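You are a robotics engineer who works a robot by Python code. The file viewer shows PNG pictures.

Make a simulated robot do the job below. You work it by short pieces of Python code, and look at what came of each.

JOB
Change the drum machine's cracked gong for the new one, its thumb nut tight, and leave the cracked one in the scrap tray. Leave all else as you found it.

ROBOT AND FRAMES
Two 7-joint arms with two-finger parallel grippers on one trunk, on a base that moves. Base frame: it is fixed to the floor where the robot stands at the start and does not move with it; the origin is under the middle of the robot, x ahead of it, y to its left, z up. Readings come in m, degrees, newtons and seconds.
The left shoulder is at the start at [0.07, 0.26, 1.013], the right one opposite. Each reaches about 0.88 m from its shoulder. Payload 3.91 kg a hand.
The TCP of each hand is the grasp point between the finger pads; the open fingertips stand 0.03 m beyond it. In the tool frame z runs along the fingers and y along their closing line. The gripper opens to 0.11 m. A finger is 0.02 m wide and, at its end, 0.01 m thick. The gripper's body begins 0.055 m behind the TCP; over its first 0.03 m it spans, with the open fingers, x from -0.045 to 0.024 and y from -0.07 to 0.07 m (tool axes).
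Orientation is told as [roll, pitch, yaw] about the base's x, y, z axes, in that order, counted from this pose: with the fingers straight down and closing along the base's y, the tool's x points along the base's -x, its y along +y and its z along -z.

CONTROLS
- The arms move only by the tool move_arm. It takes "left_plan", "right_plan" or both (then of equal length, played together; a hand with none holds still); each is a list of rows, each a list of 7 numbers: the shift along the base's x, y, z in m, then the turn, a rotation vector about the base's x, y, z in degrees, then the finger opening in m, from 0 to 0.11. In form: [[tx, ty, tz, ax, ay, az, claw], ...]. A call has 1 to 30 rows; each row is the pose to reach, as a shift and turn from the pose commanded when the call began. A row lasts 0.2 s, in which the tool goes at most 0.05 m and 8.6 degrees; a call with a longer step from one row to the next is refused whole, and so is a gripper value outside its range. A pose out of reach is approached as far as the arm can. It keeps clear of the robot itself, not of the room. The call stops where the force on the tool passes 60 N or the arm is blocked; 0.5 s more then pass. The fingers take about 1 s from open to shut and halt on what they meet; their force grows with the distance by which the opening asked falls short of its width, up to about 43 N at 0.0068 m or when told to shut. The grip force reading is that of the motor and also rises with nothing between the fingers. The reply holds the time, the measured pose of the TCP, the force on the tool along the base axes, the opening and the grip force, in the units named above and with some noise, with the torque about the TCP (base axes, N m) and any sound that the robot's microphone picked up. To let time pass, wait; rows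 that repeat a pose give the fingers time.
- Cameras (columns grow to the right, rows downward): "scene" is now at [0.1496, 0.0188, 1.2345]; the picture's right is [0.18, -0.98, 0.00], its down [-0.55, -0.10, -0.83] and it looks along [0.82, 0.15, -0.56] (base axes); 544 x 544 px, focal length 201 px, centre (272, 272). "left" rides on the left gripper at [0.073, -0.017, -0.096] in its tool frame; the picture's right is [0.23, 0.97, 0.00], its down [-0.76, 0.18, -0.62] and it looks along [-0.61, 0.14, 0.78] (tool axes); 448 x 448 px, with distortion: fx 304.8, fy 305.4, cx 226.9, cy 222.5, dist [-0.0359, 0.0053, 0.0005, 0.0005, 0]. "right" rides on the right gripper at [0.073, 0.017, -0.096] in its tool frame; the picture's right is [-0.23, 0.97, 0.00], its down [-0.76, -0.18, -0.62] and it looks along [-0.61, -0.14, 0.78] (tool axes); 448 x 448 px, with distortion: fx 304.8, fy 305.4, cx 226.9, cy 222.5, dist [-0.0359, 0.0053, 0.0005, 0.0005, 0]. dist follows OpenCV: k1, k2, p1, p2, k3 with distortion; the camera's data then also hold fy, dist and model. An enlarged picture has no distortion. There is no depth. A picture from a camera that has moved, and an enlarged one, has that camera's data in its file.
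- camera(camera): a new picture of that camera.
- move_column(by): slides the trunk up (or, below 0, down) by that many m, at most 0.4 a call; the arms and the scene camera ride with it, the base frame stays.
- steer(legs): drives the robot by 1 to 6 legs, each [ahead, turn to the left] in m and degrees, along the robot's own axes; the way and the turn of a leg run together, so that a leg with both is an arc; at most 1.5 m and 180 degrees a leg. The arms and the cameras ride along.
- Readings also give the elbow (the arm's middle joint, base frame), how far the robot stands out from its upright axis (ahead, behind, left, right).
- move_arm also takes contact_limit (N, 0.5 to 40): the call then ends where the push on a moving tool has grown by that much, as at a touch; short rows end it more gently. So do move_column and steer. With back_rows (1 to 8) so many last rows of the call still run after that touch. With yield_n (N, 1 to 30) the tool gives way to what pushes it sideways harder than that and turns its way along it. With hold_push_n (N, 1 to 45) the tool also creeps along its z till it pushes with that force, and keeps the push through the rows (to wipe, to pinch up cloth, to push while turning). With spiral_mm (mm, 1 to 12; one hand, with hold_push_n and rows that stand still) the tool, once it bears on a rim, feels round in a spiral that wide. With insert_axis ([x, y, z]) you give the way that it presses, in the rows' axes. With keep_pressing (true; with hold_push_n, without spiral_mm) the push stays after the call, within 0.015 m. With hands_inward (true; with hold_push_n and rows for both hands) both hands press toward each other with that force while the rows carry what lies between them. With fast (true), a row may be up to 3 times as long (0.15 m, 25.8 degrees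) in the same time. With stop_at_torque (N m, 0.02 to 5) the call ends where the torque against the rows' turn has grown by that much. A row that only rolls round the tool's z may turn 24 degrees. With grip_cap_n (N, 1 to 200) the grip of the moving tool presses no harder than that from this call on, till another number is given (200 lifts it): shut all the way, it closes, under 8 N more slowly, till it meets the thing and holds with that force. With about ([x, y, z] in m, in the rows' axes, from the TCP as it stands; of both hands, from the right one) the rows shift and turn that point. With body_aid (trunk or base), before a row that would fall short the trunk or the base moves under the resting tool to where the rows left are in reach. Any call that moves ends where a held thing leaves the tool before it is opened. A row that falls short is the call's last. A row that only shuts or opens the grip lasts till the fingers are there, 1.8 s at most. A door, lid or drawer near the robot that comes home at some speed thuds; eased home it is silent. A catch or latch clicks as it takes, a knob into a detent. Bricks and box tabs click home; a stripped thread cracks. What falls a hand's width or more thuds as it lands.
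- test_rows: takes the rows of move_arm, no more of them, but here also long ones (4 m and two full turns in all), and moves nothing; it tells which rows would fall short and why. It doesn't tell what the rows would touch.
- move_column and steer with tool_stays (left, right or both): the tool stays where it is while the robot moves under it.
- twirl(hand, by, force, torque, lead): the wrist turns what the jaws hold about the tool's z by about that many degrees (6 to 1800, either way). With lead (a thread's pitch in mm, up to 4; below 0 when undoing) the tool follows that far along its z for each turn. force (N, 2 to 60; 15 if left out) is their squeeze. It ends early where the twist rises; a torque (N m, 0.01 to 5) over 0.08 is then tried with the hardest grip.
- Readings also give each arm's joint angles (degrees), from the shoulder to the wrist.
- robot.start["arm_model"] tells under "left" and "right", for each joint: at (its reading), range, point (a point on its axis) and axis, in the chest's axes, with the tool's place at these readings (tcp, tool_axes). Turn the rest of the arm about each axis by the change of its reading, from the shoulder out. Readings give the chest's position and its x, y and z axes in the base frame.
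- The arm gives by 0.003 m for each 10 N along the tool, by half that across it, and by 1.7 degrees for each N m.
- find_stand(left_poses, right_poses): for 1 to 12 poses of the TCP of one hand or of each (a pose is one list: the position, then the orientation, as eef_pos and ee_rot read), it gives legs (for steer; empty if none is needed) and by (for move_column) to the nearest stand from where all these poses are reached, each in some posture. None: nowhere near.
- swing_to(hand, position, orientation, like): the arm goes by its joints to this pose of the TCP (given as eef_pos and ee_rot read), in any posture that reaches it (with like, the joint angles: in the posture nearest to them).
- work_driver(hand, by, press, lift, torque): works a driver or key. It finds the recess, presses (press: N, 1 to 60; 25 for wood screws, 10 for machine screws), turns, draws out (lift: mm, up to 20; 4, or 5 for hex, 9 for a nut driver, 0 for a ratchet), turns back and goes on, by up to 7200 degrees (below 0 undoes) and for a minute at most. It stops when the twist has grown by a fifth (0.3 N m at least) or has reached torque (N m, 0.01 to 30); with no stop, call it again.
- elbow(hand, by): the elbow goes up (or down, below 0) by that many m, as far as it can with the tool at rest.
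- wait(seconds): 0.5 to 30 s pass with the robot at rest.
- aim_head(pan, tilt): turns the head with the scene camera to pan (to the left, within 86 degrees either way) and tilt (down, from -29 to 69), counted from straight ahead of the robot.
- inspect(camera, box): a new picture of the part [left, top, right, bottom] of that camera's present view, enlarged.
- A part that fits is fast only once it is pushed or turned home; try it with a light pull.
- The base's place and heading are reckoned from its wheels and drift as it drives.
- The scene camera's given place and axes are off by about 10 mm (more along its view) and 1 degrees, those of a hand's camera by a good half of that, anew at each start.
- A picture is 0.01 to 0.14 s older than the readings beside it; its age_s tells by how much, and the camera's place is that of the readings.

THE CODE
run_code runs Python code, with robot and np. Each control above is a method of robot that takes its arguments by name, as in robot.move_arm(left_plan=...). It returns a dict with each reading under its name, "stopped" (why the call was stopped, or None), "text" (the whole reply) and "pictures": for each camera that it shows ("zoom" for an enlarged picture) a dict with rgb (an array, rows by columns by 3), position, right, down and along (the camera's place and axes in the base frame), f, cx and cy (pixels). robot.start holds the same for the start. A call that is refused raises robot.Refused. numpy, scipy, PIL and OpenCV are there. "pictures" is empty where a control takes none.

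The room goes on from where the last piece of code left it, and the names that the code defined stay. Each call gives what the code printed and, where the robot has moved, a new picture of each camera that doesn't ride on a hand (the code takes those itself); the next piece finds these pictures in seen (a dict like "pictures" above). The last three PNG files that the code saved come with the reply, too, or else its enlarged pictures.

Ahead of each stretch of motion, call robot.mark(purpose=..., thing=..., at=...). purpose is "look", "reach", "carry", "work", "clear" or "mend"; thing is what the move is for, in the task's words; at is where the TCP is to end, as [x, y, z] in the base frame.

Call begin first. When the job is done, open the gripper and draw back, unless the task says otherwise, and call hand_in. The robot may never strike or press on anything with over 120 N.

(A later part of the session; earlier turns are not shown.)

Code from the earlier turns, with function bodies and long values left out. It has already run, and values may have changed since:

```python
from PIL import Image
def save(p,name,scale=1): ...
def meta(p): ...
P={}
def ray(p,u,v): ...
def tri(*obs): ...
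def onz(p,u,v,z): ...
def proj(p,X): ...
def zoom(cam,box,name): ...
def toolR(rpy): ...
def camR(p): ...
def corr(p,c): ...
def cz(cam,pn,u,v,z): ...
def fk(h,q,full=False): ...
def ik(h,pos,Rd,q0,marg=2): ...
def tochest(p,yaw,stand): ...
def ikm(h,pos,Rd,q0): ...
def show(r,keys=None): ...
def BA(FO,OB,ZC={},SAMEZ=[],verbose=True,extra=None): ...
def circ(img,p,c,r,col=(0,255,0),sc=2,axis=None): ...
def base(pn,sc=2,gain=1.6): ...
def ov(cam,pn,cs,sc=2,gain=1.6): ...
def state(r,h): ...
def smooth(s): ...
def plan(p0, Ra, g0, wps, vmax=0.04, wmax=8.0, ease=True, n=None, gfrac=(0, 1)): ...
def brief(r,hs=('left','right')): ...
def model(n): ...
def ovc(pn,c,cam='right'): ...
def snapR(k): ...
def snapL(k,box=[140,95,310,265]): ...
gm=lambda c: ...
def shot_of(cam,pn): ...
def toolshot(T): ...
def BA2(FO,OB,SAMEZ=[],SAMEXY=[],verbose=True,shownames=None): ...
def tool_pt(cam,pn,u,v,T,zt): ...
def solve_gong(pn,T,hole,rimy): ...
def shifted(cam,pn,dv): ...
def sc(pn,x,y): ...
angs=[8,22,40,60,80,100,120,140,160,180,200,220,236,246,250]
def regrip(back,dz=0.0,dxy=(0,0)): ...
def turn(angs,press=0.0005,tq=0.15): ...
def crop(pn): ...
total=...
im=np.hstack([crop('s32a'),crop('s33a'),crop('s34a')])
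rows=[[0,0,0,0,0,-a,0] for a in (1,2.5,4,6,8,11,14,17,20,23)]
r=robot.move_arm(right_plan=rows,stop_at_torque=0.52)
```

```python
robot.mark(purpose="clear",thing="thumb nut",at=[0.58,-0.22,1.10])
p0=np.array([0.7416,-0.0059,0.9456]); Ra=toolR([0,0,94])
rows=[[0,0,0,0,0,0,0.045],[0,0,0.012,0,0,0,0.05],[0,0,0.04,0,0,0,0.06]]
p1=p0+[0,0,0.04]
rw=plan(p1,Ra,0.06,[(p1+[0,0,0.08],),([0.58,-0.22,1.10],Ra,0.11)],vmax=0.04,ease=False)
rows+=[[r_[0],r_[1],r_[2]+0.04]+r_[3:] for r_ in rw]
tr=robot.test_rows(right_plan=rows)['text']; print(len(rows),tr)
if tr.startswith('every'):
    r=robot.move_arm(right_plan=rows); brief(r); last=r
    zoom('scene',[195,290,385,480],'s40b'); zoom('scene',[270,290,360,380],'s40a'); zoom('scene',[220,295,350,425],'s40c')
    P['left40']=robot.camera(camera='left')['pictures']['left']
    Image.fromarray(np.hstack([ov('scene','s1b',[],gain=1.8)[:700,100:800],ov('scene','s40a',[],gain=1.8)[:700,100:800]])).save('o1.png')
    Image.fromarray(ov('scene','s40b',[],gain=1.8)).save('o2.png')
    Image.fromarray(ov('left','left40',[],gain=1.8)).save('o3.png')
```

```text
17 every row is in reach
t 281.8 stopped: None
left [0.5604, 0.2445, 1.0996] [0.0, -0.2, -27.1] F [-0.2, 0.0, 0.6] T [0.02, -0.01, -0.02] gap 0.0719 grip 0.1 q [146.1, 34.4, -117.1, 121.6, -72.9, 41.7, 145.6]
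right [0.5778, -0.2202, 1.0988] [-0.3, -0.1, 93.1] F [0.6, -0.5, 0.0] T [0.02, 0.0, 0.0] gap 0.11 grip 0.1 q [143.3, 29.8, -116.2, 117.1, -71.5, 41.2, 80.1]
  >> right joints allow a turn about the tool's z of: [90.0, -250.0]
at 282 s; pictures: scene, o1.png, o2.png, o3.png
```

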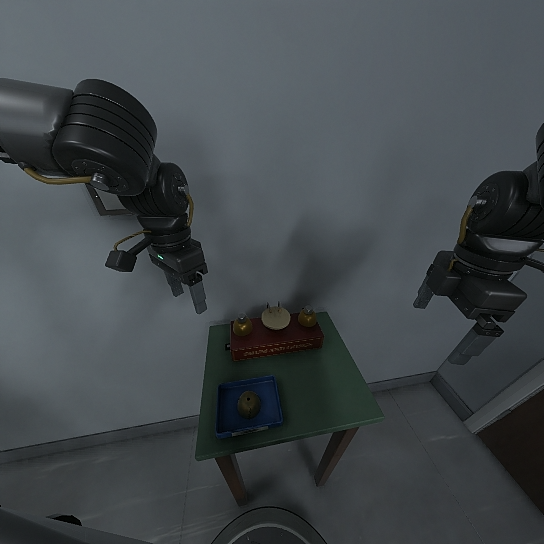

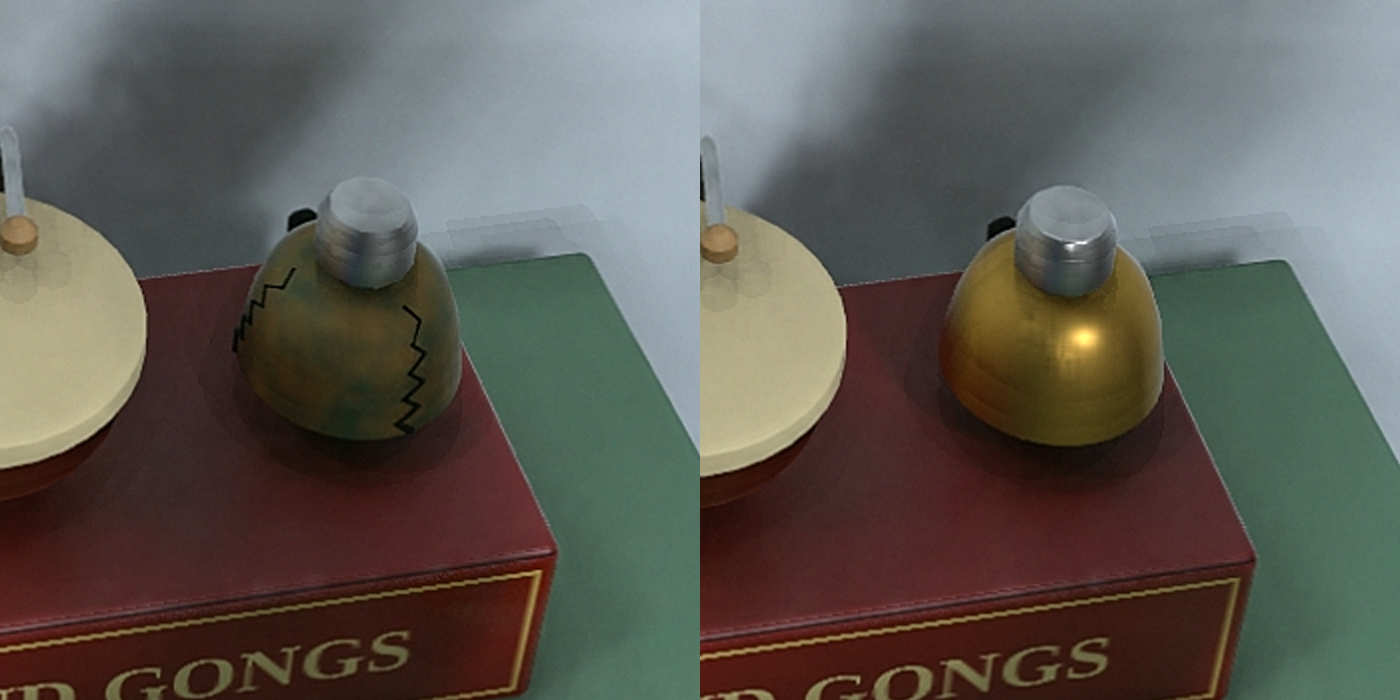

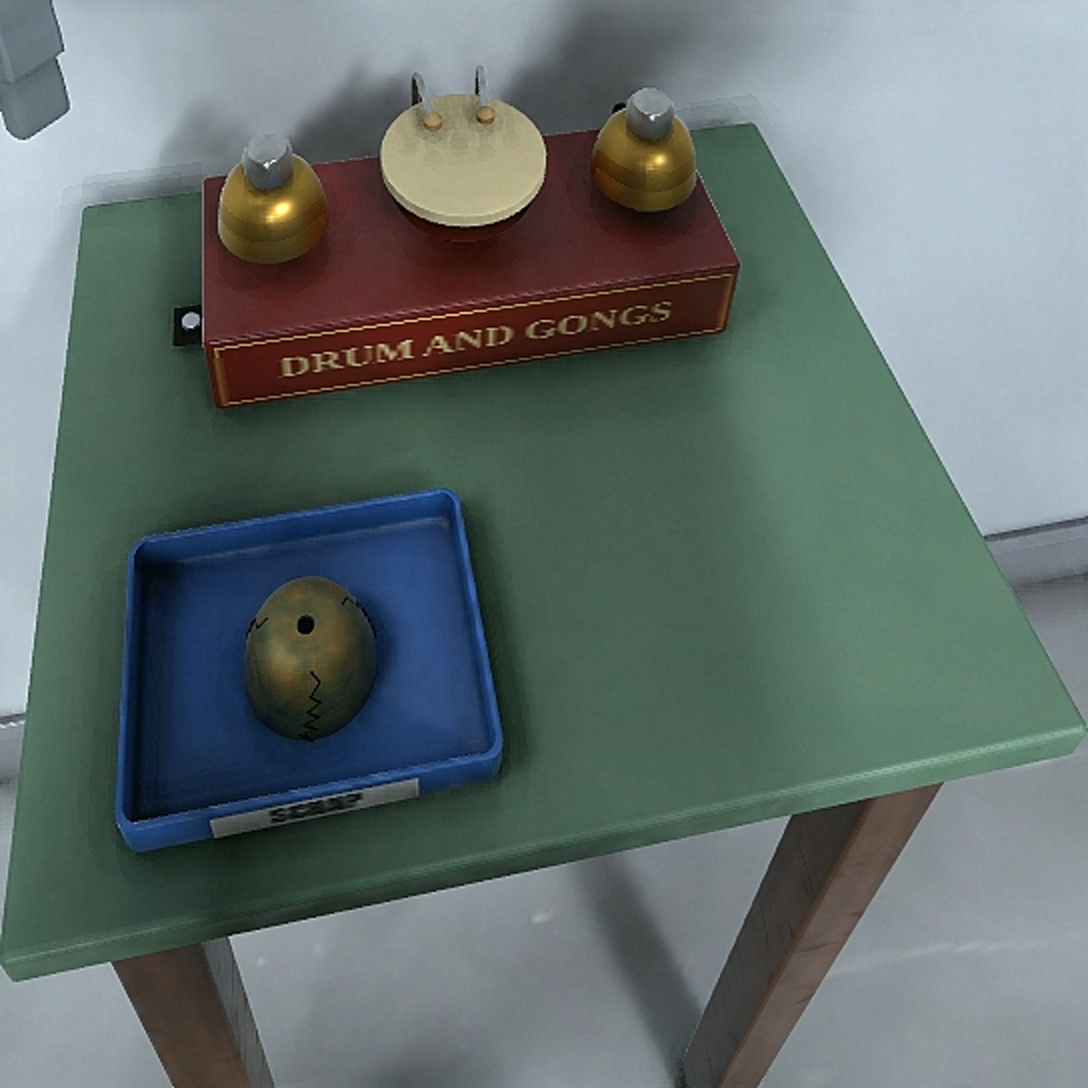

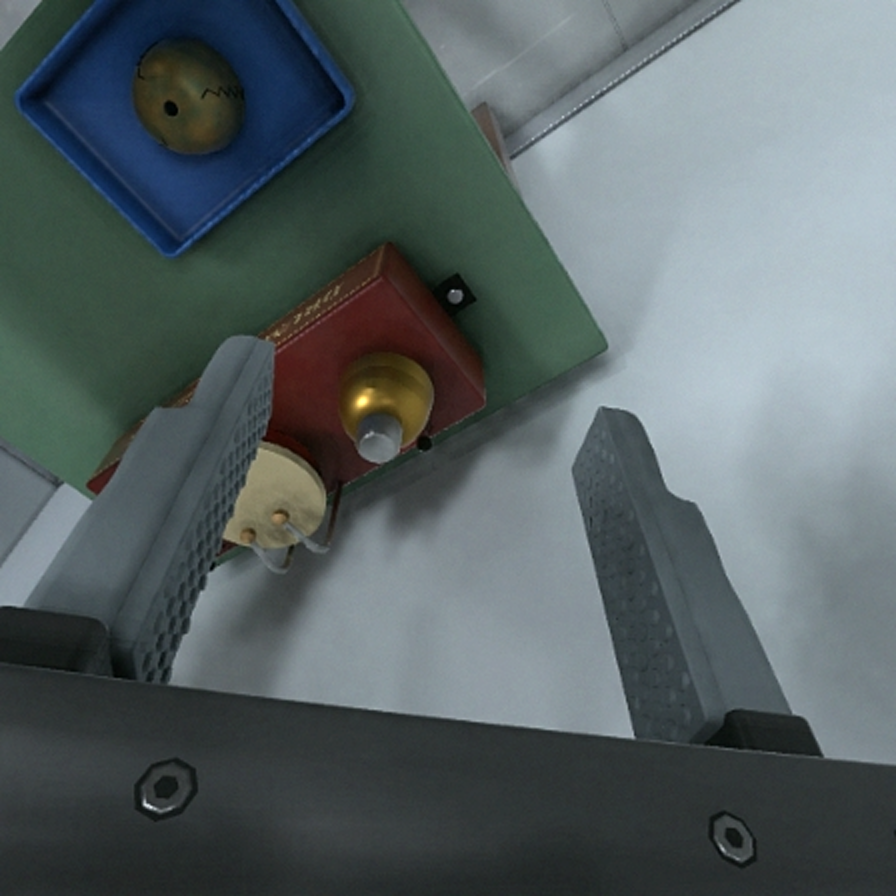

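Request:
hand_in()

```text
Handed in.
```

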